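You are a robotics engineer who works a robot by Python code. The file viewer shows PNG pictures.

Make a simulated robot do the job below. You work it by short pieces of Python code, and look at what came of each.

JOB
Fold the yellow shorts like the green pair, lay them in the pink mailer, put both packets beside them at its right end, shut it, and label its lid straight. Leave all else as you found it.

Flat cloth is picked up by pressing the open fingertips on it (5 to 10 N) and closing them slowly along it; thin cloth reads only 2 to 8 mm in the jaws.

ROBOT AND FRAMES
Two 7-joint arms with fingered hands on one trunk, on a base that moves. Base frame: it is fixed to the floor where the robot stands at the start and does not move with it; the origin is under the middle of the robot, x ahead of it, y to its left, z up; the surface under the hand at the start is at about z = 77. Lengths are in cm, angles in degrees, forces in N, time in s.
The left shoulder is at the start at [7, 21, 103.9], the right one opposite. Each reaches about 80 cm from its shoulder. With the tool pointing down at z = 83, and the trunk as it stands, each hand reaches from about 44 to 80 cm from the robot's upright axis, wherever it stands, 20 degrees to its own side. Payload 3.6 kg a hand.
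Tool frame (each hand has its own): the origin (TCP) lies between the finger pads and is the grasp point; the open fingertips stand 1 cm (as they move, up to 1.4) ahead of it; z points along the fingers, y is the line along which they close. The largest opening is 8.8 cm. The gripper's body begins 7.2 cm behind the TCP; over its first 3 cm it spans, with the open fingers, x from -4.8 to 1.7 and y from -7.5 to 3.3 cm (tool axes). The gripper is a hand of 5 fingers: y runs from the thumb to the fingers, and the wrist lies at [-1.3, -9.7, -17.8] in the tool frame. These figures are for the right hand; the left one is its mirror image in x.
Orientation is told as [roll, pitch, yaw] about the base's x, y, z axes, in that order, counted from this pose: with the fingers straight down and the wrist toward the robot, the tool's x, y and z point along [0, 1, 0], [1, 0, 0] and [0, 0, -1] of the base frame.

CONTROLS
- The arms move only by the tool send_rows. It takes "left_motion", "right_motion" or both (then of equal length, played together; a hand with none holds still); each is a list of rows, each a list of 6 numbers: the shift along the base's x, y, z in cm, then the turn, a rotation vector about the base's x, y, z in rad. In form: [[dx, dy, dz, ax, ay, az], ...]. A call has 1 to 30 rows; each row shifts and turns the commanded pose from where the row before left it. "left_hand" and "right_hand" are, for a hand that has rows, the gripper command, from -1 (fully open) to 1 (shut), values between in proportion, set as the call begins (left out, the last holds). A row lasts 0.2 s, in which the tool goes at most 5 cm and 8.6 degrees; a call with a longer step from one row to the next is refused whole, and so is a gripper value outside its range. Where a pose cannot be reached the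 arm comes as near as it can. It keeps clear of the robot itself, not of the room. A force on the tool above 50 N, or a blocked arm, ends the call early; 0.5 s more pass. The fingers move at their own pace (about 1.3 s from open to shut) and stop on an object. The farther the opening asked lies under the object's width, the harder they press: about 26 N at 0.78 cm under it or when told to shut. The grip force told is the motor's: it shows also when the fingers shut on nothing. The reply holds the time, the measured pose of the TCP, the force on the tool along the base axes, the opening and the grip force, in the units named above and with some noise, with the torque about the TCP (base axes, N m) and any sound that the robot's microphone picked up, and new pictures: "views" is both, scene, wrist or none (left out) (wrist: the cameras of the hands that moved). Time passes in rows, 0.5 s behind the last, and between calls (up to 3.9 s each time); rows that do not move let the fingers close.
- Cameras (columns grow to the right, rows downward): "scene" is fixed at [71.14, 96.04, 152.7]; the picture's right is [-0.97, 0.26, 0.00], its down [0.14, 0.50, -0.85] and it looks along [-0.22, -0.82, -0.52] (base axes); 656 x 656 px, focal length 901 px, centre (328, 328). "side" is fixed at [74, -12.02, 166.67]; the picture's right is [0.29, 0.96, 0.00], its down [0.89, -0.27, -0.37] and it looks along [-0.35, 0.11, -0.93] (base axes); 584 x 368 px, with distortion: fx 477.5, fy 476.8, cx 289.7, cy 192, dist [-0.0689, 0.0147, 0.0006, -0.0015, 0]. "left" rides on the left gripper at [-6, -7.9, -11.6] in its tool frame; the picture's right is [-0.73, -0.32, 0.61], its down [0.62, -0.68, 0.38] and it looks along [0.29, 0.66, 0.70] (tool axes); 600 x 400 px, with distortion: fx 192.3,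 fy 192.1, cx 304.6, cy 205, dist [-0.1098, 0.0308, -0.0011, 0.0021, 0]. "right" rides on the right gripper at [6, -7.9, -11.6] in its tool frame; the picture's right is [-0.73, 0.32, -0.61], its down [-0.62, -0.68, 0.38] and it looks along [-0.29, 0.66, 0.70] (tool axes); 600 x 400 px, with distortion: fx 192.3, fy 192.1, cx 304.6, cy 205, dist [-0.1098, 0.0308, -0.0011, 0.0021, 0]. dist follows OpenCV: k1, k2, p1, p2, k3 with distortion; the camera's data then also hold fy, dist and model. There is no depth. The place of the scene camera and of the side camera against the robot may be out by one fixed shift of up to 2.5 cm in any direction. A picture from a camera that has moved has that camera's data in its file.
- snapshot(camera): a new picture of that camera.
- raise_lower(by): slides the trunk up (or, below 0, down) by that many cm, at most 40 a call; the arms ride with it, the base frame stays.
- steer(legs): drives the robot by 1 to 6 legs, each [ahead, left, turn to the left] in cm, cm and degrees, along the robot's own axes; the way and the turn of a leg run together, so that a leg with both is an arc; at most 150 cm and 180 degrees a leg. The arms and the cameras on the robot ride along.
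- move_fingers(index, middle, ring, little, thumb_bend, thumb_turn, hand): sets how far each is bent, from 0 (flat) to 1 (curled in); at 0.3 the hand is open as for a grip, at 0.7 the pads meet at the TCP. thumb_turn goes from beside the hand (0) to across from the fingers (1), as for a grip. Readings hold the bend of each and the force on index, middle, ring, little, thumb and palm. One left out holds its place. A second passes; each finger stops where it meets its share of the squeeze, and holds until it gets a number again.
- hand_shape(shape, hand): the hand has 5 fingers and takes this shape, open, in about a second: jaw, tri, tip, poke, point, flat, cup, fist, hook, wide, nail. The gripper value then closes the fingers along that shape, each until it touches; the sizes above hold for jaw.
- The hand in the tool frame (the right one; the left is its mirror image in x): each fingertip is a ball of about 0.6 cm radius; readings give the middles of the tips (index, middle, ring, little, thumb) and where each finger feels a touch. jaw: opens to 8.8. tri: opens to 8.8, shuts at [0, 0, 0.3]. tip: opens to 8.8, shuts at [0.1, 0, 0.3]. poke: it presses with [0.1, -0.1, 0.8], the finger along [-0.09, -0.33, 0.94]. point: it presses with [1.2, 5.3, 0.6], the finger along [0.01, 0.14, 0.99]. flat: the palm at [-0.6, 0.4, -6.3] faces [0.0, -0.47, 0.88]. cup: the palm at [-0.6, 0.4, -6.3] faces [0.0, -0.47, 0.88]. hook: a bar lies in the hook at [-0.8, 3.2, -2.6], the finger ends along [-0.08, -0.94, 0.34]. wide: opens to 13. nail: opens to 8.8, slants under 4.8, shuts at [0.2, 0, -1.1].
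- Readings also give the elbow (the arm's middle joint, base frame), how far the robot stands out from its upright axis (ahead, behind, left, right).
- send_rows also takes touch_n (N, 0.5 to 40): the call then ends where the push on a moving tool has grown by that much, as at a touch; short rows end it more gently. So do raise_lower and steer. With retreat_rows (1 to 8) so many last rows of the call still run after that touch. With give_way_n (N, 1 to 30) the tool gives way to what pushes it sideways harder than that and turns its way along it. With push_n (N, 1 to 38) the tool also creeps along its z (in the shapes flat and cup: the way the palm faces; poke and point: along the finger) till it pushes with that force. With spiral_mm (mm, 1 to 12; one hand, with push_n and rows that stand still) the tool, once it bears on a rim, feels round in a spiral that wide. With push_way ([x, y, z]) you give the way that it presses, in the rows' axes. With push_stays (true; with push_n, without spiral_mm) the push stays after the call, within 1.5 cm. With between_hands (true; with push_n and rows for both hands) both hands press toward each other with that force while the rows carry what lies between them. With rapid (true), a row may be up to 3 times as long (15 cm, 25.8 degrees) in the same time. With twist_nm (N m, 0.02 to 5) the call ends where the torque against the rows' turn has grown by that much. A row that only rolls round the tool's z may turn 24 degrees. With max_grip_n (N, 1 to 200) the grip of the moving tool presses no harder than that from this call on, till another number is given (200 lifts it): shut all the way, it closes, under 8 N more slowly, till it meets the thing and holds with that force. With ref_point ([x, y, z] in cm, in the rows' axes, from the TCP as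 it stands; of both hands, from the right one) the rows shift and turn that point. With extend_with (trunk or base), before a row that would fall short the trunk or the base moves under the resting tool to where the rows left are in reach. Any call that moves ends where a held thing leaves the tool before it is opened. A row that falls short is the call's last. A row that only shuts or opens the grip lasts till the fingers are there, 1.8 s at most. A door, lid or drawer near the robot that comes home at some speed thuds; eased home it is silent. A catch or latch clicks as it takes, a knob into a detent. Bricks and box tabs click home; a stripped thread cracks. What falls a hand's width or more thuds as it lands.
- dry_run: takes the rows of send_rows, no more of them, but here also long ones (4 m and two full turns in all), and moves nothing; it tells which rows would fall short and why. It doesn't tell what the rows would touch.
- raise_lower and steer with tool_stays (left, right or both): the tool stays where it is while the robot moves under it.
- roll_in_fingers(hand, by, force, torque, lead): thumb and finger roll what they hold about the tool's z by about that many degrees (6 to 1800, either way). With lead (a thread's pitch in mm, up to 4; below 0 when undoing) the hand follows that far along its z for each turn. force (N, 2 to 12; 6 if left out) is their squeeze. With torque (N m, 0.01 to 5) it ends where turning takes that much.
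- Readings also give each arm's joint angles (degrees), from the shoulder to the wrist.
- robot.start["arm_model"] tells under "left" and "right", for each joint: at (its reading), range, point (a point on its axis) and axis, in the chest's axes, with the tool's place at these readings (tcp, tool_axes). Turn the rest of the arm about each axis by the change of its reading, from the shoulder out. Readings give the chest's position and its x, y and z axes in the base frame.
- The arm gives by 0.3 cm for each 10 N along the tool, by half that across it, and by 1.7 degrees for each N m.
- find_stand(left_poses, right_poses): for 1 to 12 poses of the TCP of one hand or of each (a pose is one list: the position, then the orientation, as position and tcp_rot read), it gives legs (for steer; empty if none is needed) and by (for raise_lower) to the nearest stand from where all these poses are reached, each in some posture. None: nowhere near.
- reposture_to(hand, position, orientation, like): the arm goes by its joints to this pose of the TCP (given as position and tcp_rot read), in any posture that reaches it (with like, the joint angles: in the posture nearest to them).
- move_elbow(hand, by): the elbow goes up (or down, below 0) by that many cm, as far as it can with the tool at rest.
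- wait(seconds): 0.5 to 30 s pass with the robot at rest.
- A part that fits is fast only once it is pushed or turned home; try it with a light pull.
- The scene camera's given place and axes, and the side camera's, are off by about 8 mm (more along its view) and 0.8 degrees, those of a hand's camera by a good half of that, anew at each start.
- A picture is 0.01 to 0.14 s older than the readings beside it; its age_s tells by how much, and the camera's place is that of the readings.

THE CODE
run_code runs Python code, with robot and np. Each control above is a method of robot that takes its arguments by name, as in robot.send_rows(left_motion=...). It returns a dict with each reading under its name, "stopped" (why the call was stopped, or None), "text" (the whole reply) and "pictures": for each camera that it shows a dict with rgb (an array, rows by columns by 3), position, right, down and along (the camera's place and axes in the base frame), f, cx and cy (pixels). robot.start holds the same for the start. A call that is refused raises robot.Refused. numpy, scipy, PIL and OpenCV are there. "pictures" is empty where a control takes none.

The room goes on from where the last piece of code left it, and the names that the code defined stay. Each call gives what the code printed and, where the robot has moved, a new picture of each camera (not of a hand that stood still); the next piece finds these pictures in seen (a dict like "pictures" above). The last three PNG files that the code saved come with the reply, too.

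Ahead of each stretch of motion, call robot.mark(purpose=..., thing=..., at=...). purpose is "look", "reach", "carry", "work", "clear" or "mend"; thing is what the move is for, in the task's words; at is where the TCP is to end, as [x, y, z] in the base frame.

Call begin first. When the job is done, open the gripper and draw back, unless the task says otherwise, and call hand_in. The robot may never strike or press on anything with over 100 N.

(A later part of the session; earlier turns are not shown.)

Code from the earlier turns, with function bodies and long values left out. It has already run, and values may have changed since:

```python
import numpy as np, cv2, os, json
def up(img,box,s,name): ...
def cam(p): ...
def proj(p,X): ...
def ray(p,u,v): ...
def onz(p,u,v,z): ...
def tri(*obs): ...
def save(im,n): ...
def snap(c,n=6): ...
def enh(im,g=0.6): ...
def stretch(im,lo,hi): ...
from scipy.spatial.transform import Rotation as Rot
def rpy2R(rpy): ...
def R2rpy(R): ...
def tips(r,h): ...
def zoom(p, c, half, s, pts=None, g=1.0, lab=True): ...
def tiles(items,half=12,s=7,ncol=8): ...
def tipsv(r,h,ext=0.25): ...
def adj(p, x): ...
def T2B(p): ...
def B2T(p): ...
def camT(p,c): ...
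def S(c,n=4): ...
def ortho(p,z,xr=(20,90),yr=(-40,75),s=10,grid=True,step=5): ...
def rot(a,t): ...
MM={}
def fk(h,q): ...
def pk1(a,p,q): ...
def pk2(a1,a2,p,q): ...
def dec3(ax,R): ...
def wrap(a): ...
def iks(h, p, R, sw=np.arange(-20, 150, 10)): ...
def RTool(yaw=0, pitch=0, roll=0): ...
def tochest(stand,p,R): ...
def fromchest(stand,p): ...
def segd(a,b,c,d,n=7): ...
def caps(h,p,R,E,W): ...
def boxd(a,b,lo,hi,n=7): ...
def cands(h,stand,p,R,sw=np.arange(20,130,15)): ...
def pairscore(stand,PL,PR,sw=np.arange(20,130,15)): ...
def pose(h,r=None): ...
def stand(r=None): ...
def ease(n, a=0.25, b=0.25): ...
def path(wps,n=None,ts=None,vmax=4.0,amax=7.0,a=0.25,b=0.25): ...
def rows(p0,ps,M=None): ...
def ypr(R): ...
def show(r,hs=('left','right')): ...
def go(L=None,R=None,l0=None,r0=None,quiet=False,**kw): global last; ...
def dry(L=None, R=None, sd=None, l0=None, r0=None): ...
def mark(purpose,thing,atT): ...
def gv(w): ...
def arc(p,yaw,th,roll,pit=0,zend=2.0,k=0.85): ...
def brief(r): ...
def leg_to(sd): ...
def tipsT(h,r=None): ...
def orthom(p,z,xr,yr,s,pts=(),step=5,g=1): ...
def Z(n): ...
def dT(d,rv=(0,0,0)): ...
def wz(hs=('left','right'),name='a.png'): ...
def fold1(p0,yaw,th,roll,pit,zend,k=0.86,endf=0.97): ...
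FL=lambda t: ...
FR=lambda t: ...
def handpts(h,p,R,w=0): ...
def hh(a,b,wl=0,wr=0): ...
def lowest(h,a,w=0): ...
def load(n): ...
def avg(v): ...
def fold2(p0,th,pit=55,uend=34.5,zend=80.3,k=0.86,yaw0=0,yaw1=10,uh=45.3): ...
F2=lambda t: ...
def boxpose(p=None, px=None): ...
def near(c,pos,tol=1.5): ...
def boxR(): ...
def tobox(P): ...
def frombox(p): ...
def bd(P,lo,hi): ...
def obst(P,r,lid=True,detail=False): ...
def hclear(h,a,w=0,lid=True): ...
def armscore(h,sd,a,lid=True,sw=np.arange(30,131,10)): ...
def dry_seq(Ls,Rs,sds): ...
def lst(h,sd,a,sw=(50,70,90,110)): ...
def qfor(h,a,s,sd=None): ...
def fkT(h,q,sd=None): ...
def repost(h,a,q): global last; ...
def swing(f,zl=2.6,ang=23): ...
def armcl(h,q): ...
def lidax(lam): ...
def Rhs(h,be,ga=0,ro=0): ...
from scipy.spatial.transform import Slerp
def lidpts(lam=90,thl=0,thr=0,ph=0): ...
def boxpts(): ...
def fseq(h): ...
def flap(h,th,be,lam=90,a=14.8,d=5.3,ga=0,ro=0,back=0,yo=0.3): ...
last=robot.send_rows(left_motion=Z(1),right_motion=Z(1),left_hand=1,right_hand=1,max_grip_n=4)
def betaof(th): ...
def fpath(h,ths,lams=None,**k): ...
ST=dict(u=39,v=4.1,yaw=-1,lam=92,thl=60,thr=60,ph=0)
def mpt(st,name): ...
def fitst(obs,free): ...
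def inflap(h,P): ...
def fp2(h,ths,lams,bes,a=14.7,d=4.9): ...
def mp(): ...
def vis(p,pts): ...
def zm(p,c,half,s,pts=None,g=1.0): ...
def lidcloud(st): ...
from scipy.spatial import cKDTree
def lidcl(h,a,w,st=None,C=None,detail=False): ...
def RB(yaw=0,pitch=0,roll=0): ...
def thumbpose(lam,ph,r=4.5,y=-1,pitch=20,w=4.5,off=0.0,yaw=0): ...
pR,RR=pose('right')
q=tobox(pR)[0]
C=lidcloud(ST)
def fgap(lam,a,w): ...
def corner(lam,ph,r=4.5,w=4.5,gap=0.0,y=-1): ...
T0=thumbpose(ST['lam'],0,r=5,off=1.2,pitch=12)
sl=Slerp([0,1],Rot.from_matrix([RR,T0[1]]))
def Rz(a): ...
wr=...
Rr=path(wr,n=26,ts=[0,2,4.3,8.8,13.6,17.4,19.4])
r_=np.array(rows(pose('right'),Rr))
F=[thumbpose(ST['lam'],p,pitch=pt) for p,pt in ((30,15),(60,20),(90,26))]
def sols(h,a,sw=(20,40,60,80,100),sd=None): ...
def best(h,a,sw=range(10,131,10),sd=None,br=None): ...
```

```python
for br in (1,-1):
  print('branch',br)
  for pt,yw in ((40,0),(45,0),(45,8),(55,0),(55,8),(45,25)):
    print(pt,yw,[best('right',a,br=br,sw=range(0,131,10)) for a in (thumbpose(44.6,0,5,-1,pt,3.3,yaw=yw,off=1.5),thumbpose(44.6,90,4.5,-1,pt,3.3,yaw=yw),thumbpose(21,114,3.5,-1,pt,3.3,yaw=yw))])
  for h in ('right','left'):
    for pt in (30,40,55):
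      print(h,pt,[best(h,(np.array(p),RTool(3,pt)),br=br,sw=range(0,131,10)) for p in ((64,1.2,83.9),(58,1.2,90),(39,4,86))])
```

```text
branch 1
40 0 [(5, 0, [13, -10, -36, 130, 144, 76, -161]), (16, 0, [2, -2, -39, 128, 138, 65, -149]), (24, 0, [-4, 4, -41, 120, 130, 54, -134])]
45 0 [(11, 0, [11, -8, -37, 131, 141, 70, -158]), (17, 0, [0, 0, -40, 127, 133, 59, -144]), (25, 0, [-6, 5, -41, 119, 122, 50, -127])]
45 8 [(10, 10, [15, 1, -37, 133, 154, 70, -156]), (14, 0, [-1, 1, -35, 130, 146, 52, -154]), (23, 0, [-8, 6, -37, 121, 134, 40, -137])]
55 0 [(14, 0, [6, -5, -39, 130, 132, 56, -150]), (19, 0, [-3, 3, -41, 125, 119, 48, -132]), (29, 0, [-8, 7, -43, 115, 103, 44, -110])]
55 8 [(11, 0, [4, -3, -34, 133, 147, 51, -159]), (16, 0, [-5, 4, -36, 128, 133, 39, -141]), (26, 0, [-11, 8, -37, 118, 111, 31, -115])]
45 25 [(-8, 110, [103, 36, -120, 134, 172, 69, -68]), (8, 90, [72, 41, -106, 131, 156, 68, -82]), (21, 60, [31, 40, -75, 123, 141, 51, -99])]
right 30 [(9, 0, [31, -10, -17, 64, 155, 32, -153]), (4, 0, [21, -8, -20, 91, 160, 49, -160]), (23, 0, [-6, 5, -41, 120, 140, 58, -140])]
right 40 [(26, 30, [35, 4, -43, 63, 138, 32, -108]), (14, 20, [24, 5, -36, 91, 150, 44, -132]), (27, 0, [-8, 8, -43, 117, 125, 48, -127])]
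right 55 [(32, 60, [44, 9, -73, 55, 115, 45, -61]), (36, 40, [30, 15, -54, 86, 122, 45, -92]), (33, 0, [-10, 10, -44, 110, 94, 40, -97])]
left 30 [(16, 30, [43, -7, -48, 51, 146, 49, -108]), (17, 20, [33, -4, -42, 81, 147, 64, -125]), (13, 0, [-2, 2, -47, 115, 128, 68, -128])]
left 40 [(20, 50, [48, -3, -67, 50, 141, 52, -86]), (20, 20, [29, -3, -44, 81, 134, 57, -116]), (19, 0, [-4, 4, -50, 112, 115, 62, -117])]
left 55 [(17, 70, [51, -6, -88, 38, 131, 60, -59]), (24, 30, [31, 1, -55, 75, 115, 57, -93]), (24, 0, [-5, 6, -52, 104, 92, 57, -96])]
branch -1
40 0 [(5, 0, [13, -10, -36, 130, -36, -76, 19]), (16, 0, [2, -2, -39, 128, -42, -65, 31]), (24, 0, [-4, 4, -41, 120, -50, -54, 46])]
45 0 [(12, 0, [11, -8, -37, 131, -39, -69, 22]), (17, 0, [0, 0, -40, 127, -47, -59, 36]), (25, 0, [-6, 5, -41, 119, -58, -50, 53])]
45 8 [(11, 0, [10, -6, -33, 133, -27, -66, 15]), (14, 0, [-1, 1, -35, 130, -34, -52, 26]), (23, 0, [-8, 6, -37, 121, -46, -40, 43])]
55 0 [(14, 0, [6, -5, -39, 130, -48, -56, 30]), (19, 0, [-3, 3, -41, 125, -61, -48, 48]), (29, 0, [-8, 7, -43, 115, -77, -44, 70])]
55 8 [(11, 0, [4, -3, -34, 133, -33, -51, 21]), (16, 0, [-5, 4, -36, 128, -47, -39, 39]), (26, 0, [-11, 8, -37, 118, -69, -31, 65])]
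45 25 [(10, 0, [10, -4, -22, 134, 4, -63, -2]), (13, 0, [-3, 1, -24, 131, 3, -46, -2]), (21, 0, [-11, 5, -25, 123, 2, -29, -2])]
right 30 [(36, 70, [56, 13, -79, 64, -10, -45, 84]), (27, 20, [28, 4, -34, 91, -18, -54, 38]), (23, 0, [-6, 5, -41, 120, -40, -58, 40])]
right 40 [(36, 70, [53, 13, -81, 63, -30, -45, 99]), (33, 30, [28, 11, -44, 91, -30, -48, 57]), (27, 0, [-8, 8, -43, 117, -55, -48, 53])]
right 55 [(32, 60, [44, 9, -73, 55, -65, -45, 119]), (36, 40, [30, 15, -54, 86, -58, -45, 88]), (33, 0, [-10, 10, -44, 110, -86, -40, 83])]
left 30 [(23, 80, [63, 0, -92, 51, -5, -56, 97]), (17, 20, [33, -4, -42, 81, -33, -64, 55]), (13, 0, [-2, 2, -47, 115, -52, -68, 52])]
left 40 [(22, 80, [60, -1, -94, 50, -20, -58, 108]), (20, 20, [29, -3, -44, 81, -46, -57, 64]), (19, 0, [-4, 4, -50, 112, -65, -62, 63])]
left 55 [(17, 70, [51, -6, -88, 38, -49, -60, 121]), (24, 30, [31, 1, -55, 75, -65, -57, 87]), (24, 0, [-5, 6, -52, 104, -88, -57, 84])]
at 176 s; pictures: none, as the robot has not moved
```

```python
s0=stand()
for dz in (0,6,12):
  sd=(s0[0],s0[1],s0[2],s0[3]+dz); print('dz',dz,'left',best('left',pose('left'),sd=sd,br=1,sw=range(0,131,10)))
  for y in (-3,-7):
    for pt in (22,30):
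      print('  ',y,pt,[best('right',a,br=1,sd=sd,sw=range(0,131,10)) for a in (thumbpose(44.6,0,5,y,pt+15,4,off=2),thumbpose(44.6,95,3.8,y,pt,4),thumbpose(21,114,3.5,y,pt+8,4))])
```

```text
dz 0 left (29, 10, [-7, 12, -32, 111, 103, 52, -9])
   -3 22 [(1, 0, [16, -10, -31, 131, 149, 80, -165]), (5, 130, [115, 15, -132, 126, -148, 76, -49]), (18, 0, [-2, 1, -35, 124, 145, 63, -148])]
   -3 30 [(11, 0, [11, -7, -33, 133, 145, 70, -161]), (5, 0, [8, -5, -32, 128, 150, 76, -159]), (21, 0, [-5, 4, -36, 123, 136, 54, -140])]
   -7 22 [(1, 0, [15, -7, -25, 135, 156, 80, -169]), (7, 130, [117, 22, -136, 130, -153, 74, -50]), (13, 10, [-1, 10, -33, 127, 151, 64, -145])]
   -7 30 [(7, 10, [14, 3, -30, 137, 153, 73, -157]), (6, 0, [6, -3, -25, 132, 157, 75, -163]), (17, 0, [-9, 5, -29, 127, 143, 49, -146])]
dz 6 left (30, 10, [-7, 11, -33, 98, 93, 51, 5])
   -3 22 [(11, 0, [8, -5, -32, 128, 147, 70, -158]), (6, 0, [6, -4, -31, 121, 154, 75, -156]), (24, 0, [-5, 4, -35, 115, 140, 53, -139])]
   -3 30 [(16, 0, [4, -3, -34, 128, 141, 59, -152]), (16, 0, [2, -1, -33, 123, 148, 65, -152]), (29, 0, [-8, 6, -36, 114, 128, 46, -128])]
   -7 22 [(9, 0, [6, -3, -25, 132, 154, 68, -163]), (5, 0, [4, -2, -24, 125, 159, 73, -161]), (18, 20, [0, 19, -40, 119, 146, 59, -128])]
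   -7 30 [(12, 0, [1, -1, -27, 132, 149, 57, -158]), (10, 0, [-1, 0, -26, 126, 154, 63, -158]), (27, 0, [-12, 7, -28, 117, 135, 40, -135])]
dz 12 left (29, 10, [-5, 9, -34, 83, 83, 52, 21])
   -3 22 [(20, 0, [2, -1, -33, 123, 144, 59, -150]), (12, 0, [1, -1, -31, 115, 152, 64, -150]), (30, 10, [-2, 11, -42, 105, 134, 50, -120])]
   -3 30 [(22, 0, [-1, 1, -34, 122, 135, 50, -142]), (20, 0, [-2, 1, -33, 115, 144, 55, -144]), (35, 10, [-3, 12, -43, 102, 119, 46, -108])]
   -7 22 [(13, 10, [3, 8, -31, 126, 151, 61, -147]), (6, 0, [-1, 1, -24, 118, 158, 62, -157]), (26, 20, [-1, 18, -41, 108, 138, 50, -118])]
   -7 30 [(18, 0, [-5, 2, -27, 126, 143, 46, -148]), (14, 10, [-1, 10, -31, 118, 150, 56, -141]), (36, 10, [-8, 13, -35, 106, 122, 39, -111])]
at 176 s; pictures: none, as the robot has not moved
```

```python
W_=4.2; Y_=-3
def tp(lam,ph,pt,r=4.5,off=0.0):
    # thumb on the tuck flap's outer face; lifted if its shaft would cut the flap's edge
    st=dict(ST,lam=lam,ph=ph); Cc={'tuck':lidcloud(st)['tuck']}; T_=cKDTree(Cc['tuck'])
    for o in np.arange(0,6,0.1):
        a=thumbpose(lam,ph,r,Y_,pt,W_,off=o); P,rr=handpts('right',*a,W_)
        t=np.linspace(0,1,5)[:,None]; Q=np.concatenate([P[i]+t*(P[i+1]-P[i]) for i in (20,21,22)]); rq=np.concatenate([rr[i]+t[:,0]*(rr[i+1]-rr[i]) for i in (20,21,22)])
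        ea,en=lidax(lam); f=np.radians(ph); no=boxR()@(np.sin(f)*ea-np.cos(f)*en)
        dd,ii=T_.query(Q); sg=np.einsum('ij,j->i',Q-Cc['tuck'][ii],no)
        if (dd-rq).min()>-0.05 and not ((sg<0)&(dd<rq+0.3)).any(): break
    return thumbpose(lam,ph,r,Y_,pt,W_,off=o+off),o
lam0=ST['lam']
for ph,pt in ((0,42),(15,40),(30,38),(45,36),(60,34),(80,33),(95,32)):
    a,o=tp(lam0,ph,pt); print(ph,round(o,1),np.round(tobox(a[0])[0],1),np.round(fgap(lam0,a,W_),1),lidcl('right',a,W_,dict(ST,ph=ph),detail=True),hh(pose('left'),a,0,W_))
T0=tp(lam0,0,42,off=1.0)[0]
sl=Slerp([0,1],Rot.from_matrix([RR,T0[1]]))
wr=[(pR,RR),(frombox(q+[-3.6,-0.4,0.6]),RR),(frombox([1.5,-17.5,93.3]),sl(0.10).as_matrix()),(frombox([4.5,-21,99.5]),Rz(3)@sl(0.36).as_matrix()),(frombox([6.5,-17,106.5]),Rz(3)@sl(0.72).as_matrix()),(frombox([7,-8,108]),sl(0.96).as_matrix()),T0]
Rr=path(wr,n=22,ts=[0,2,4.3,8.3,12.6,16,18])
print([lidcl('right',a,W_,C=C) for a in Rr]); print([hh(pose('left'),a,0,W_) for a in Rr])
r_=np.array(rows(pose('right'),Rr)); print(np.linalg.norm(r_[:,:3],axis=1).max(),np.degrees(np.linalg.norm(r_[:,3:],axis=1).max()))
F=[tp(lam0,p,pt)[0] for p,pt in ((30,38),(60,34),(95,32))]+[tp(35,105,36)[0],tp(21,114,46)[0],tp(16,110,48)[0]]
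print(brief(dry(None,Rr+F)))
```

```text
0 1.4 [  6.2  -3.  105.5] [ 6.8 -4.1] {'panel': 4.1, 'tuck': 0.0, 'thl': 16.7, 'thr': 10.8, 'front': 18.3} 9.0
15 0.6 [  4.7  -3.  104.2] [ 4.8 -4.1] {'panel': 3.8, 'tuck': -0.1, 'thl': 16.5, 'thr': 9.6, 'front': 16.8} 8.4
30 0.0 [  3.9  -3.  102.6] [ 3.  -3.5] {'panel': 3.7, 'tuck': -0.2, 'thl': 16.0, 'thr': 8.5, 'front': 15.2} 7.5
45 0.0 [  3.6  -3.  101.4] [ 1.9 -2.8] {'panel': 3.0, 'tuck': -0.2, 'thl': 15.7, 'thr': 7.7, 'front': 14.0} 6.9
60 0.0 [  3.6  -3.  100.1] [ 1.  -1.8] {'panel': 1.7, 'tuck': -0.2, 'thl': 15.3, 'thr': 7.0, 'front': 12.8} 6.3
80 0.0 [ 4.1 -3.  98.5] [ 0.2 -0.3] {'panel': 0.2, 'tuck': -0.1, 'thl': 15.1, 'thr': 6.3, 'front': 11.4} 5.2
95 0.0 [ 4.8 -3.  97.5] [-0.  1.] {'panel': -0.1, 'tuck': -0.1, 'thl': 15.0, 'thr': 6.0, 'front': 10.5} 4.6
[(1.3, 'thr'), (1.5, 'thr'), (1.6, 'thr'), (1.9, 'thr'), (1.8, 'thr'), (2.3, 'thr'), (3.4, 'thr'), (4.2, 'thr'), (4.8, 'thr'), (5.1, 'tuck'), (4.7, 'tuck'), (4.0, 'tuck'), (3.2, 'tuck'), (2.5, 'tuck'), (1.9, 'tuck'), (1.9, 'tuck'), (2.2, 'tuck'), (2.3, 'tuck'), (2.0, 'tuck'), (1.6, 'tuck'), (1.2, 'tuck'), (1.0, 'tuck')]
[10.9, 11.0, 11.2, 11.6, 12.9, 16.0, 18.3, 20.5, 22.3, 23.1, 23.3, 23.0, 22.5, 21.6, 20.3, 18.0, 15.5, 13.7, 12.2, 11.0, 10.1, 9.7]
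3.1757220263479793 8.595231066815932
right hand would fall short: row 14, 15, 16, 17, 18, 19 (row 14: joint 5 at its end (1 is at the shoulder); short by 0.4 cm and 1.0 degrees; another posture of the arm reaches the last pose; with extend_with the robot looks for a place from which the rows are in reach)
at 176 s; pictures: scene, side
```

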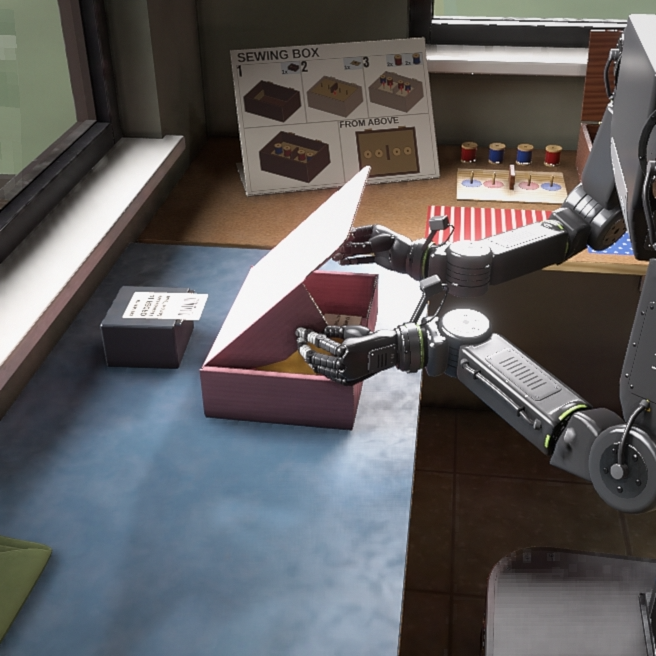

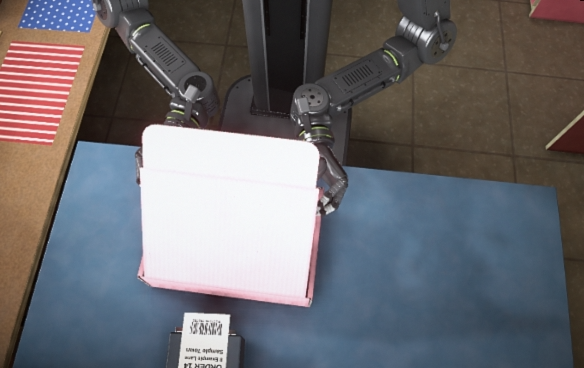

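```python
T0=tp(lam0,0,48,off=1.0)[0]
sl=Slerp([0,1],Rot.from_matrix([RR,T0[1]]))
def Ry(a): return Rot.from_euler('y',-a,degrees=True).as_matrix()
def mk(yw,pt,yo):
    wr=[(pR,RR),(frombox(q+[-3.6,-0.4,0.6]),RR),(frombox([1.5,-16.8,93.5]),sl(0.10).as_matrix()),(frombox([4,yo,99.5]),Ry(pt*.7)@Rz(yw*.7)@sl(0.36).as_matrix()),(frombox([6.5,yo+4,106.8]),Ry(pt)@Rz(yw)@sl(0.72).as_matrix()),(frombox([7,-7.5,108.5]),Ry(pt*.4)@Rz(yw*.4)@sl(0.96).as_matrix()),T0]
    return path(wr,n=22,ts=[0,2,4.3,8.5,13,16.3,18.3])
for yw,pt,yo in ((0,0,-20),(-8,0,-20),(0,10,-20),(-6,8,-20.5),(-10,12,-21)):
    Rr=mk(yw,pt,yo); print(yw,pt,yo,[best('right',a,br=1,sw=(0,10,20,30))[0] for a in Rr[6::2]],min(lidcl('right',a,W_,C=C) for a in Rr[6:-2]),min(hh(pose('left'),a,0,W_) for a in Rr))
    print(brief(dry(None,Rr+F))[:150])
```

```text
0 0 -20 [17, 12, 8, 5, 3, 6, 10, 11] (1.3, 'tuck') 8.7
every row is in reach
-8 0 -20 [17, 12, 9, 5, 5, 7, 10, 12] (0.8, 'tuck') 8.7
every row is in reach
0 10 -20 [17, 15, 12, 9, 6, 6, 10, 12] (0.5, 'tuck') 8.7
every row is in reach
-6 8 -20.5 [17, 14, 12, 8, 6, 7, 10, 12] (0.6, 'tuck') 8.7
every row is in reach
-10 12 -21 [17, 16, 14, 10, 8, 8, 11, 12] (0.5, 'tuck') 8.7
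every row is in reach
at 176 s; pictures: scene, side
```

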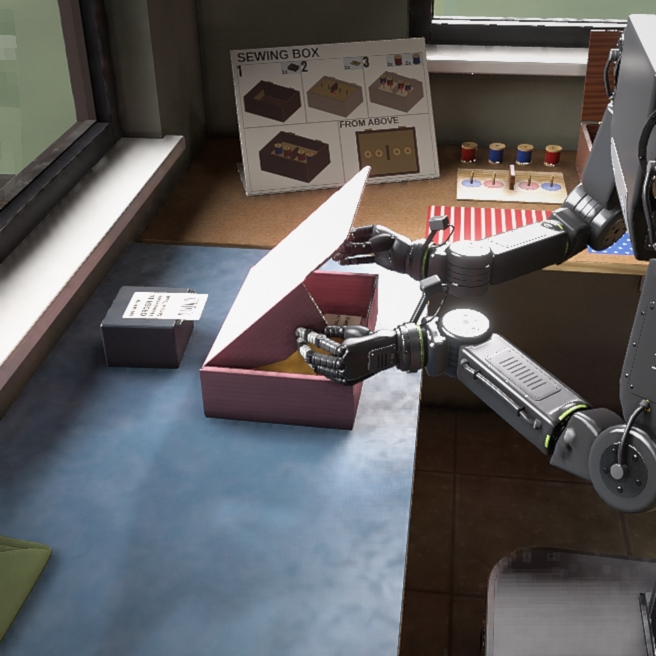

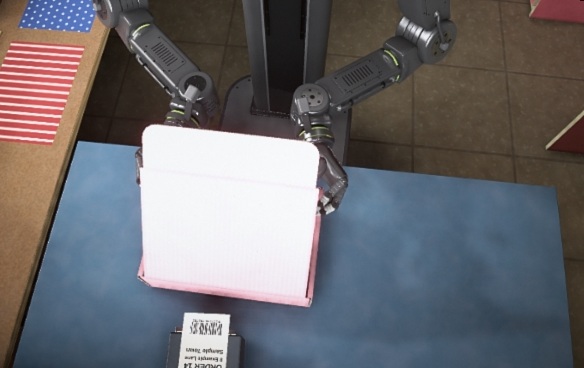

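```python
mark('clear','right side flap of the lid',pose('right')[0])
last=robot.send_rows(right_motion=Z(3),right_hand=gv(W_)); show(last,['left','right'])
ps=S('side',4); pc=S('scene',4); pr=S('right',3)
save(zm(pc,(290,300),(110,140),3,pts=mp()),'b.png')
save(zm(ps,(235,215),(120,100),3,pts=mp()),'c.png')
```

```text
t 177.6 stopped: None | stand [ -5.1   6.1  -2.1 118.7] | sound None
  left p [45.07 17.   90.68] ypr [ 67.6  -0.3 -90.3] F [0.7 1.4 2.1] w 0.03 g 3.0 ff [3.2, 1.0, 0.0, 0.1, 2.6, 0.0] 
     q [0.6, 22.5, -43.7, 111.0, 109.0, 64.2, -5.4] elb [ 5. 37. 89.]
  right p [44.76 -9.01 90.6 ] ypr [-70.2  -0.   89.7] F [ 0.2 -0.5 -0.4] w 4.25 g 0.0 ff [0.1, 0.4, 0.0, 0.0, 0.0, 0.1] 
     q [2.0, 25.0, -44.8, 111.2, 111.3, 63.8, -5.0] elb [  4. -26.  90.]
  + stopped None
  + text time: 177.6
left_position: [48.13, -1.88, 90.68]
left_tcp_rot: [-90.3, 0.3, 44.7]
left_contact_force: [1.2, 1.0, 2.1]
left_mean force: [1.31, 2.02, 1.81]
left_torque: [-0.03, -0.02, 0.05]
left_width: 0.03
left_gripper_force: 3.0
left_shape: jaw
left_bend: [0.67, 0.7, 0.72, 0.72, 0.68, 1.0]
left_finger forces: [3.2, 1.0, 0.0, 0.1, 2.6, 0.0]
left_fingertips: [[-0.56, 0.5, 0.35], [0.93, 0.47, 0.31], [2.27, 0.05, 0.01], [3.63, -0.01, -1.05], [0.01, -0.91, 0.31]]
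left_touch: [[-0.56, 0.12, 0.65], [0.87, 0.02, 0.48], -, -, [0.07, -0.81, -0.72]]
left_joint angles: [0.6, 22.5, -43.7, 111.0, 109.0, 64.2, -5.4]
left_elbow: [18.98, 31.62, 89.37]
right_position: [37.73, -25.72, 90.6]
right_tcp_rot: [89.7, 0.0, -93.1]
right_contact_force: [0.0, -0.5, -0.4]
right_mean force: [-0.67, -1.3, 0.42]
right_torque: [-0.02, 0.04, -0.03]
right_width: 4.25
right_gripper_force: 0.0
right_shape: jaw
right_bend: [0.51, 0.5, 0.5, 0.51, 0.51, 1.0]
right_finger forces: [0.1, 0.4, 0.0, 0.0, 0.0, 0.1]
right_fingertips: [[0.54, 2.71, 0.31], [-0.86, 2.81, 0.34], [-2.29, 2.76, 0.01], [-3.61, 2.85, -1.09], [-0.05, -2.76, 0.36]]
right_touch: [-, [-0.87, 2.35, 0.52], -, -, -]
right_joint angles: [2.0, 25.0, -44.8, 111.2, 111.3, 63.8, -5.0]
right_elbow: [-6.79, -25.87, 90.02]
right joints allow a turn about the tool's z of: [50.0, -300.0]
trunk travel left (down, up): [-72.2, 21.8]
robot x, y, heading: [-2.55, 7.33, -24.9]
stands out: [52.5, 26.7, 38.1, 39.4]
chest position: [-2.29, 7.62, 118.68]
chest axes: [[0.9064, -0.4225, -0.0012], [0.4225, 0.9064, -0.0002], [0.0012, -0.0004, 1.0]]
  + time 177.6
  + left_position [48.13, -1.88, 90.68]
  + left_tcp_rot [-90.3, 0.3, 44.7]
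  + left_contact_force [1.2, 1.0, 2.1]
  + left_mean force [1.31, 2.02, 1.81]
  + left_torque [-0.03, -0.02, 0.05]
  + left_width 0.03
  + left_gripper_force 3.0
  + left_shape jaw
  + left_bend [0.67, 0.7, 0.72, 0.72, 0.68, 1.0]
  + left_finger forces [3.2, 1.0, 0.0, 0.1, 2.6, 0.0]
  + left_fingertips [[-0.56, 0.5, 0.35], [0.93, 0.47, 0.31], [2.27, 0.05, 0.01], [3.63, -0.01, -1.05], [0.01, -0.91, 0.31]]
  + left_touch [[-0.56, 0.12, 0.65], [0.87, 0.02, 0.48], None, None, [0.07, -0.81, -0.72]]
  + left_joint angles [0.6, 22.5, -43.7, 111.0, 109.0, 64.2, -5.4]
  + left_elbow [18.98, 31.62, 89.37]
  + right_position [37.73, -25.72, 90.6]
  + right_tcp_rot [89.7, 0.0, -93.1]
  + right_contact_force [0.0, -0.5, -0.4]
  + right_mean force [-0.67, -1.3, 0.42]
  + right_torque [-0.02, 0.04, -0.03]
  + right_width 4.25
  + right_gripper_force 0.0
  + right_shape jaw
  + right_bend [0.51, 0.5, 0.5, 0.51, 0.51, 1.0]
  + right_finger forces [0.1, 0.4, 0.0, 0.0, 0.0, 0.1]
  + right_fingertips [[0.54, 2.71, 0.31], [-0.86, 2.81, 0.34], [-2.29, 2.76, 0.01], [-3.61, 2.85, -1.09], [-0.05, -2.76, 0.36]]
  + right_touch [None, [-0.87, 2.35, 0.52], None, None, None]
  + right_joint angles [2.0, 25.0, -44.8, 111.2, 111.3, 63.8, -5.0]
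  + right_elbow [-6.79, -25.87, 90.02]
  + right joints allow a turn about the tool's z of [50.0, -300.0]
  + trunk travel left (down, up) [-72.2, 21.8]
  + robot x, y, heading [-2.55, 7.33, -24.9]
  + stands out [52.5, 26.7, 38.1, 39.4]
  + chest position [-2.29, 7.62, 118.68]
  + chest axes [[0.9064, -0.4225, -0.0012], [0.4225, 0.9064, -0.0002], [0.0012, -0.0004, 1.0]]
  + pictures {}
at 178 s; pictures: scene, right, side, b.png, c.png
```

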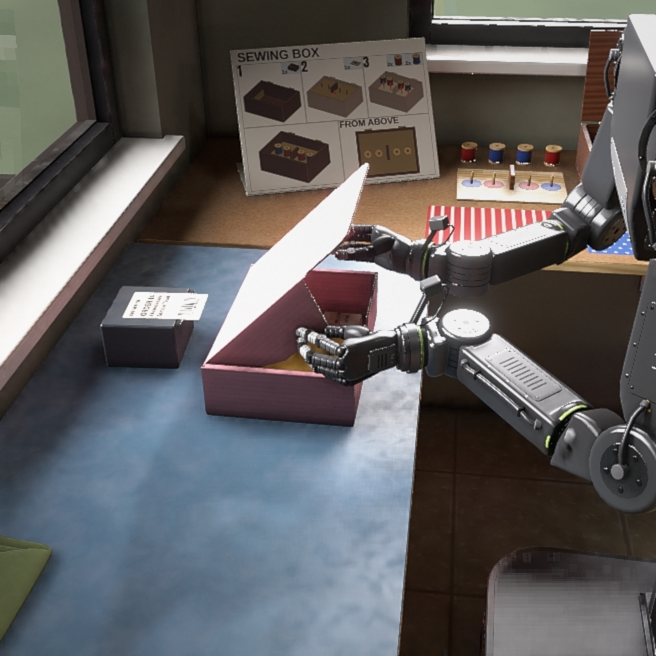

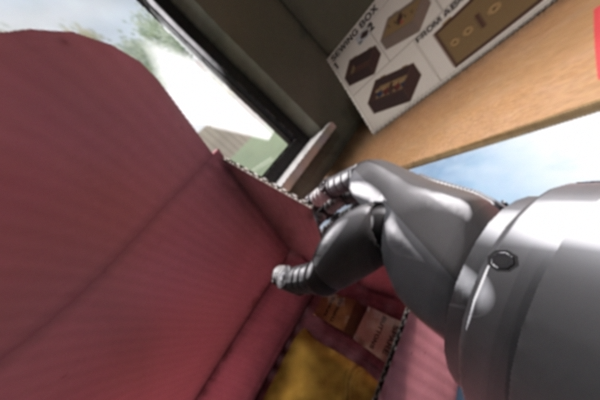

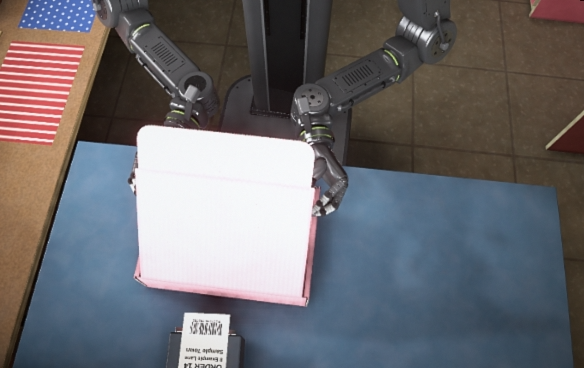

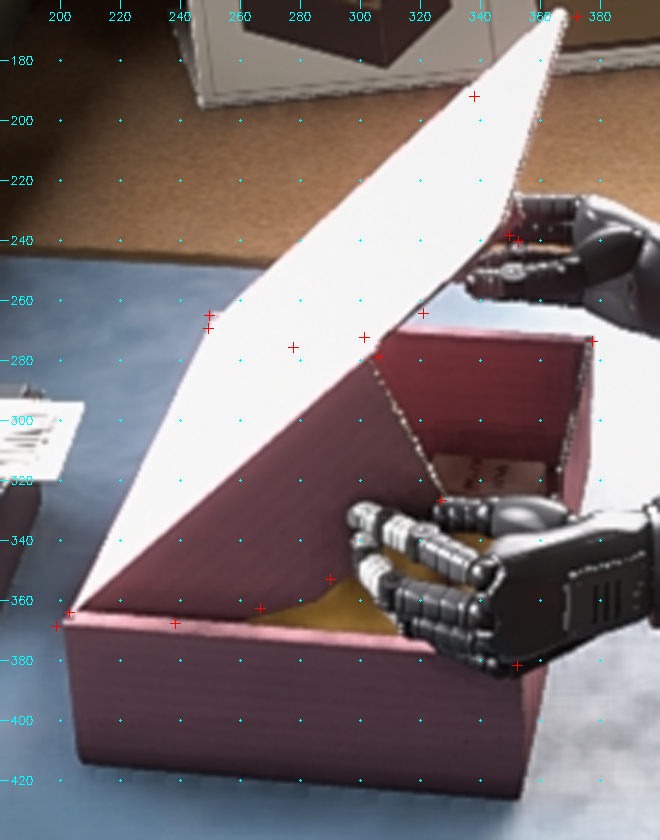

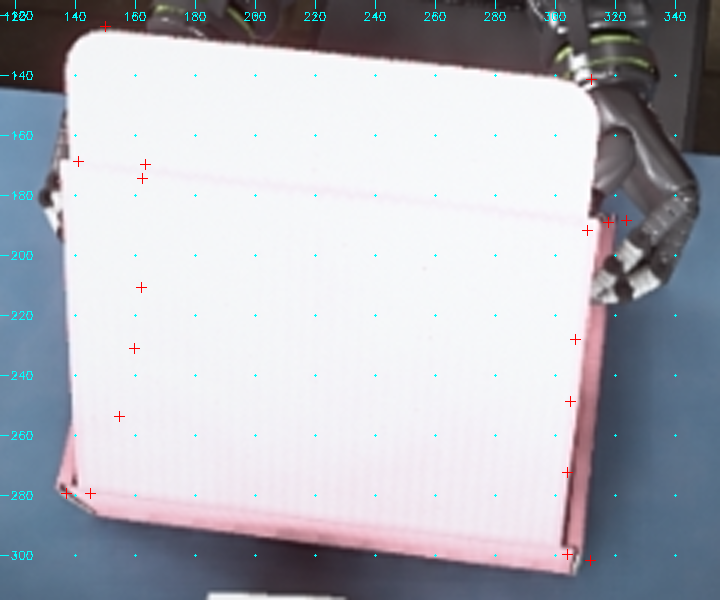

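```python
fitst([(ps,'LF',(319.3,186.8)),(ps,'LC',(313.3,188)),(ps,'RC',(136.3,168.6)),(pc,'RF',(377,272)),(pc,'LB',(200.5,366.5)),(pc,'LC',(305,276)),(ps,'LE',(309.5,142.5)),(ps,'RE',(142.5,126))],['u','v','yaw','lam'])
pR,RR=pose('right'); print(inflap('right',[pR+RR@np.array([-0.87,2.35,0.52])]),tobox(pR+RR@np.array([-0.87,2.35,0.52])))
pL,RL=pose('left'); print(inflap('left',[pL+RL@np.array([-0.56,0.12,0.65])]))
ST.update(thl=92,thr=85)
pr=S('right',6); pl=S('left',6)
wall=[frombox([x,-13.9,84.8]) for x in np.arange(2,21,3)]
save(zm(pr,(310,240),(110,110),5,pts=mp()+wall,g=1.5),'a.png')
save(pl['rgb'],'b.png')
```

```text
{'u': 38.75, 'v': 3.17, 'yaw': -0.81, 'lam': 44.92, 'thl': 98, 'thr': 98, 'ph': 0}
[[0.6, 0.8], [-0.7, 0.5], [0.6, 0.7], [-0.1, -0.4], [-0.4, -0.2], [1.6, -0.8], [1.9, 0.2], [-1.5, -0.9]]
[[12.7  5.6 84.7]] [[  7.49585523 -14.11315722  89.72728922]]
[[14.3  5.  87.8]]
at 178 s; pictures: a.png, b.png
```

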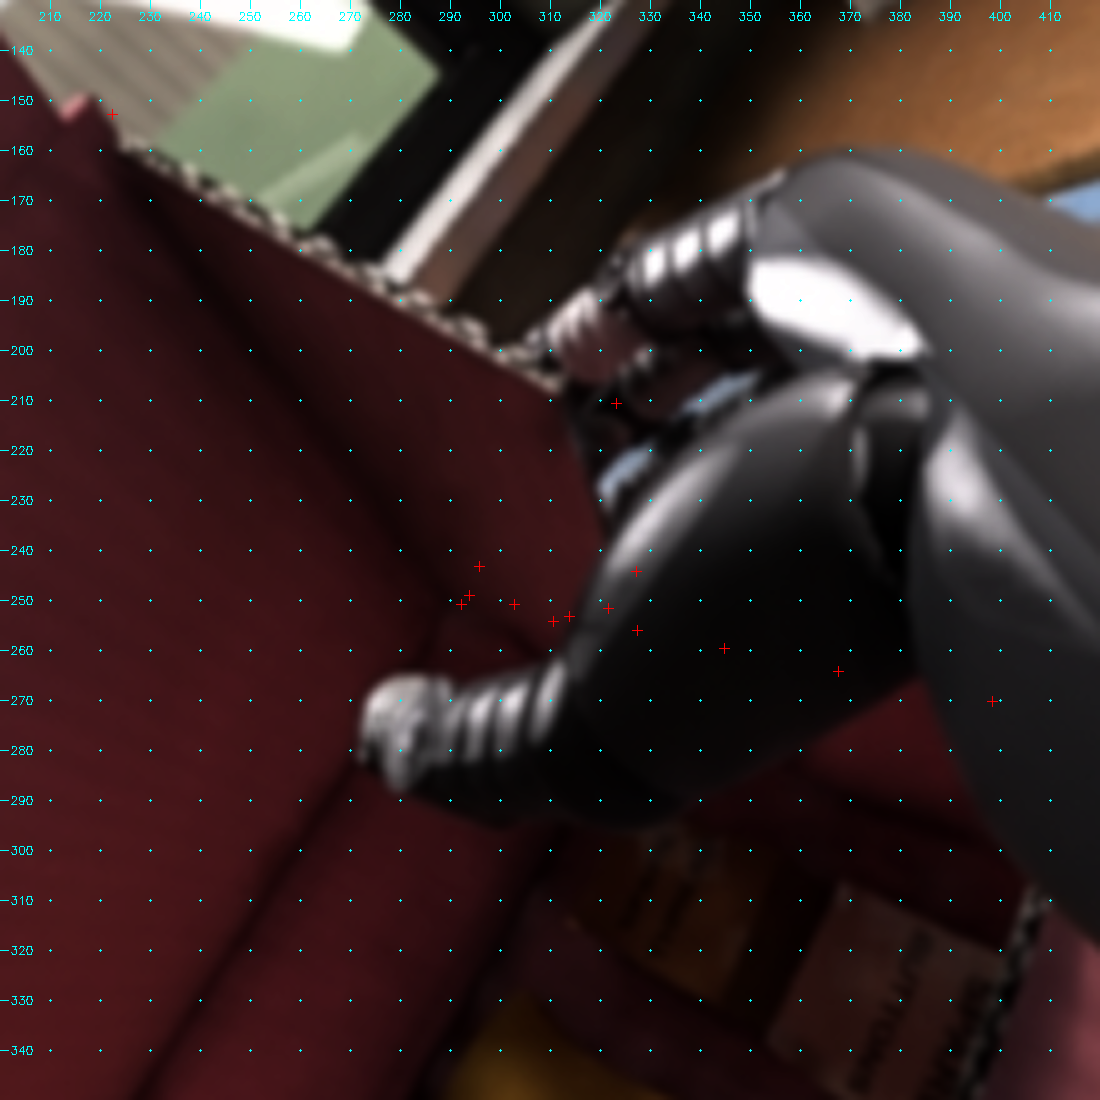

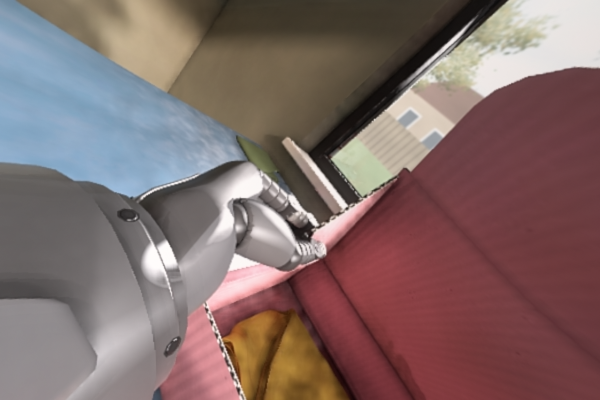

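```python
_show=show
def show(r,hs=('left','right')):
    print('t',r['time'],'stopped:',r['stopped'],'| stand',np.round(stand(),1),'| sound',r.get('sound'))
    for h in hs:
        p,R_=pose(h,r); F=B2T(r[h+'_contact_force'])
        print(' ',h,'p',np.round(p,2),'box',np.round(tobox(p)[0],2),'F',np.round(F,1),'mean',np.round(B2T(r[h+'_mean force']),1) if h+'_mean force' in r else None,'w',r[h+'_width'],'g',r[h+'_gripper_force'],'ff',r[h+'_finger forces'],'\n     q',r[h+'_joint angles'],'elb',np.round(B2T(r[h+'_elbow'])),'touch',r.get(h+'_touch'))
    for k in r:
        if k not in KN and not k.startswith(('left','right')): print('  +',k,r[k])
KN=set(last.keys())
ST.update(thr=88); lam0=ST['lam']; C=lidcloud(ST); q=tobox(pR)[0]
T0=tp(lam0,0,48,off=1.0)[0]; sl=Slerp([0,1],Rot.from_matrix([RR,T0[1]]))
wr=[(pR,RR),(frombox(q+[-3.6,-0.9,0.6]),RR),(frombox([1.3,-16.8,93.5]),sl(0.10).as_matrix()),(frombox([4,-21,99.8]),Ry(4)@sl(0.36).as_matrix()),(frombox([6.5,-17.3,107.8]),Ry(6)@sl(0.72).as_matrix()),(frombox([7,-8,109.3]),Ry(2)@sl(0.96).as_matrix()),T0]
Rr=path(wr,n=23,ts=[0,2,4.3,8.5,13,16.3,18.5])
print([lidcl('right',a,W_,C=C) for a in Rr],min(hh(pose('left'),a,0,W_) for a in Rr))
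r_=np.array(rows(pose('right'),Rr)); am=np.degrees(np.linalg.norm(r_[:,3:],axis=1).max()); print(am)
F=[tp(lam0,p,pt)[0] for p,pt in ((30,40),(60,35),(95,32))]+[tp(35,105,36)[0],tp(21,114,46)[0],tp(16,110,48)[0]]
d=brief(dry(None,Rr+F)); print(d)
if 'every row' in d and am<8.55:
    mark('reach','front flap of the lid',T0[0]); go(None,Rr); show(last,['left'])
```

```text
[(-0.1, 'thr'), (-0.0, 'thr'), (0.2, 'thr'), (0.6, 'thr'), (1.5, 'thr'), (2.2, 'thr'), (2.7, 'thr'), (3.3, 'thr'), (4.1, 'thr'), (4.8, 'thr'), (4.9, 'tuck'), (4.3, 'tuck'), (3.5, 'tuck'), (3.0, 'tuck'), (2.6, 'tuck'), (2.0, 'tuck'), (2.5, 'tuck'), (2.9, 'tuck'), (2.9, 'tuck'), (2.4, 'tuck'), (1.8, 'tuck'), (1.2, 'tuck'), (0.9, 'tuck')] 9.2
8.401608311163077
every row is in reach
t 183.2 stopped: None | stand [ -5.    6.2  -2.1 118.7] | sound None
  right p [4.5720e+01 1.0000e-01 1.0683e+02] box [  7.02  -2.97 106.83] F [ 0.  -0.5  0.2] mean None w 4.19 g 0.1 ff [0.0, 0.1, 0.0, 0.1, 0.0, 0.0] 
     q [25.3, 12.1, -44.4, 132.3, 148.5, 78.9, -139.0] elb [ 16. -20.  92.] touch None
t 183.2 stopped: None | stand [ -5.    6.2  -2.1 118.7] | sound None
  left p [45.09 17.03 90.68] box [ 6.14 13.95 90.68] F [-0.1  2.   1. ] mean None w 0.03 g 3.0 ff [2.8, 1.2, 0.0, 0.0, 2.7, 0.1] 
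     q [0.5, 22.5, -43.7, 111.0, 108.9, 64.2, -5.3] elb [ 5. 37. 89.] touch [[-0.59, 0.0, 0.48], [0.99, -0.02, 0.39], None, None, [-0.1, -0.68, -0.34]]
at 183 s; pictures: scene, right, side
```

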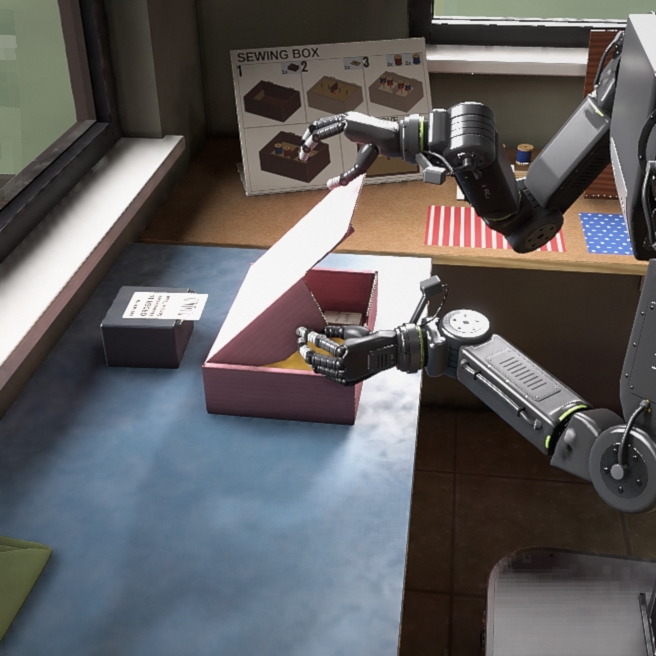

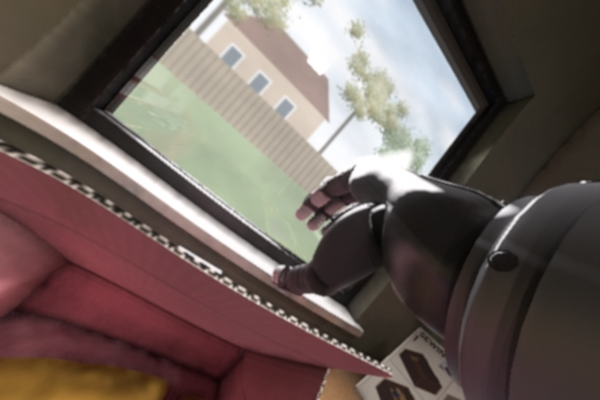

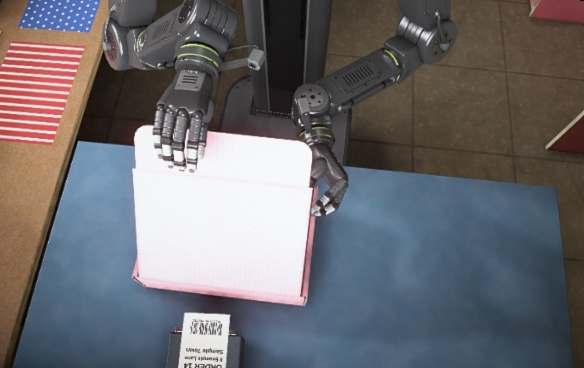

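```python
ps=S('side',4); pc=S('scene',4); pr=S('right',6)
save(zm(pr,(190,320),(190,80),3,g=1.4),'a.png')
save(zm(pc,(290,290),(110,140),3,pts=mp()+list(tipsT('right'))),'b.png')
save(zm(ps,(235,215),(120,100),4,pts=mp()),'c.png')
```

```text
at 183 s; pictures: a.png, b.png, c.png
```

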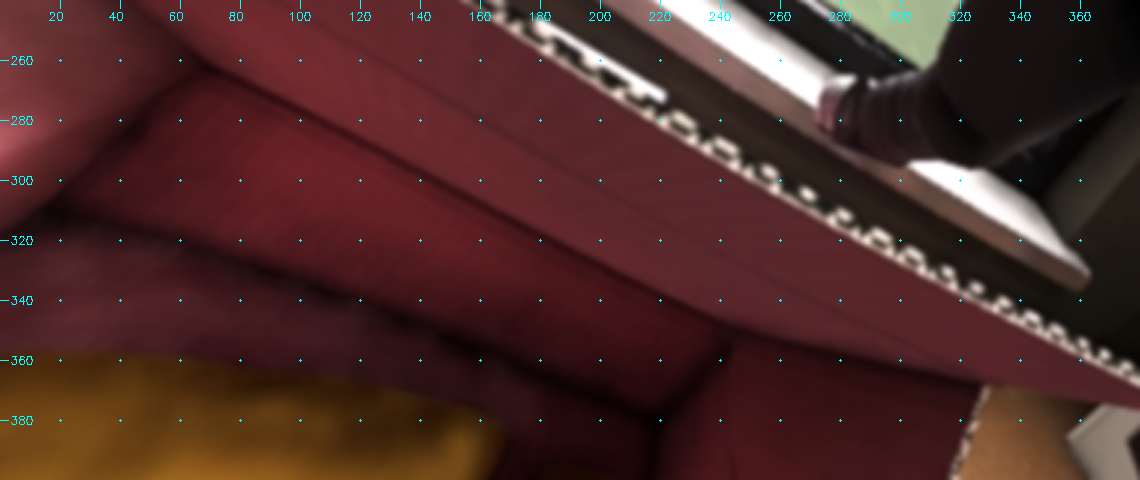

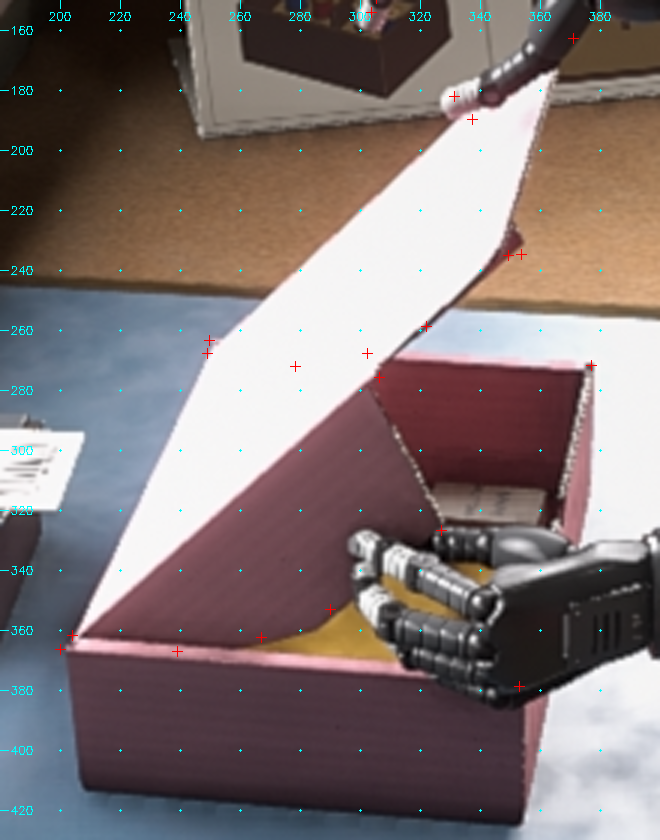

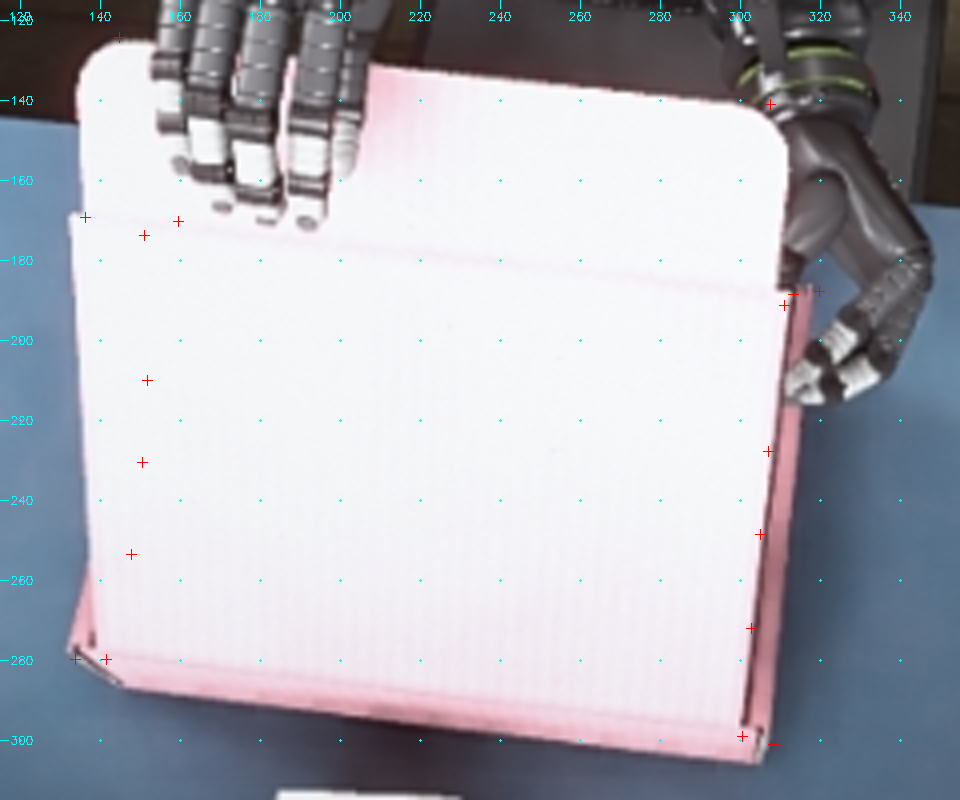

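```python
fitst([(ps,'LF',(317.7,186.5)),(ps,'LC',(311.5,187.8)),(ps,'RC',(133.8,168.6)),(pc,'RF',(376.5,271.3)),(pc,'LB',(201.3,365.5)),(pc,'LC',(305.3,275)),(ps,'LE',(307.3,142.3)),(ps,'RE',(140,126))],['u','v','yaw','lam'])
lam0=ST['lam']; ST.update(thl=89)
wps=[pose('right')]+[tp(lam0,p,pt)[0] for p,pt in ((0,47),(15,44),(30,41),(45,38),(60,36),(78,34),(92,33))]
Rr=path(wps,n=14,ts=np.r_[0,np.cumsum([np.linalg.norm(wps[i+1][0]-wps[i][0]) for i in range(len(wps)-1)])])
print(np.round([tobox(a[0])[0] for a in Rr],1).tolist(), hh(pose('left'),Rr[-1],0,W_))
d=brief(dry(None,Rr)); print(d)
if 'every row' in d:
    mark('work','front flap of the lid',Rr[-1][0]); go(None,Rr); show(last,['left'])
```

```text
{'u': 38.77, 'v': 2.85, 'yaw': -0.63, 'lam': 44.99, 'thl': 92, 'thr': 88, 'ph': 0}
[[0.5, 0.8], [-0.9, 0.4], [1.0, 1.0], [0.1, -0.7], [-0.5, -0.3], [1.7, -1.1], [1.9, 0.2], [-1.3, -0.7]]
[[6.9, -2.8, 106.7], [6.6, -2.9, 106.3], [6.1, -3.0, 105.8], [5.4, -3.0, 105.2], [4.7, -3.0, 104.5], [4.2, -3.0, 103.7], [3.9, -3.0, 102.8], [3.6, -3.0, 101.9], [3.6, -3.0, 100.9], [3.7, -3.0, 100.0], [4.0, -3.0, 99.1], [4.3, -3.0, 98.4], [4.5, -3.0, 98.0], [4.7, -3.0, 97.8]] 5.5
every row is in reach
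t 186.4 stopped: None | stand [ -5.    6.1  -2.1 118.7] | sound None
  right p [43.24 -0.43 98.07] box [ 4.51 -3.23 98.07] F [ 1.2 -0.8  5.3] mean None w 4.28 g 0.1 ff [0.1, 0.0, 0.0, 0.0, 5.9, 0.0] 
     q [13.2, 8.8, -39.4, 131.4, 153.0, 79.6, -145.4] elb [ 10. -18.  89.] touch [None, None, None, None, [0.35, -3.34, 0.8]]
t 186.4 stopped: None | stand [ -5.    6.1  -2.1 118.7] | sound None
  left p [45.22 17.09 90.56] box [ 6.3  14.31 90.56] F [ 0.4 -1.1  0.3] mean None w 0.03 g 2.4 ff [1.3, 0.1, 3.2, 0.2, 5.2, 0.1] 
     q [0.6, 22.4, -43.8, 110.7, 108.6, 64.3, -5.2] elb [ 5. 37. 89.] touch [[-0.38, -0.23, 0.56], None, [2.42, -0.06, 0.13], None, [-0.22, -1.32, -1.93]]
at 186 s; pictures: scene, right, side
```

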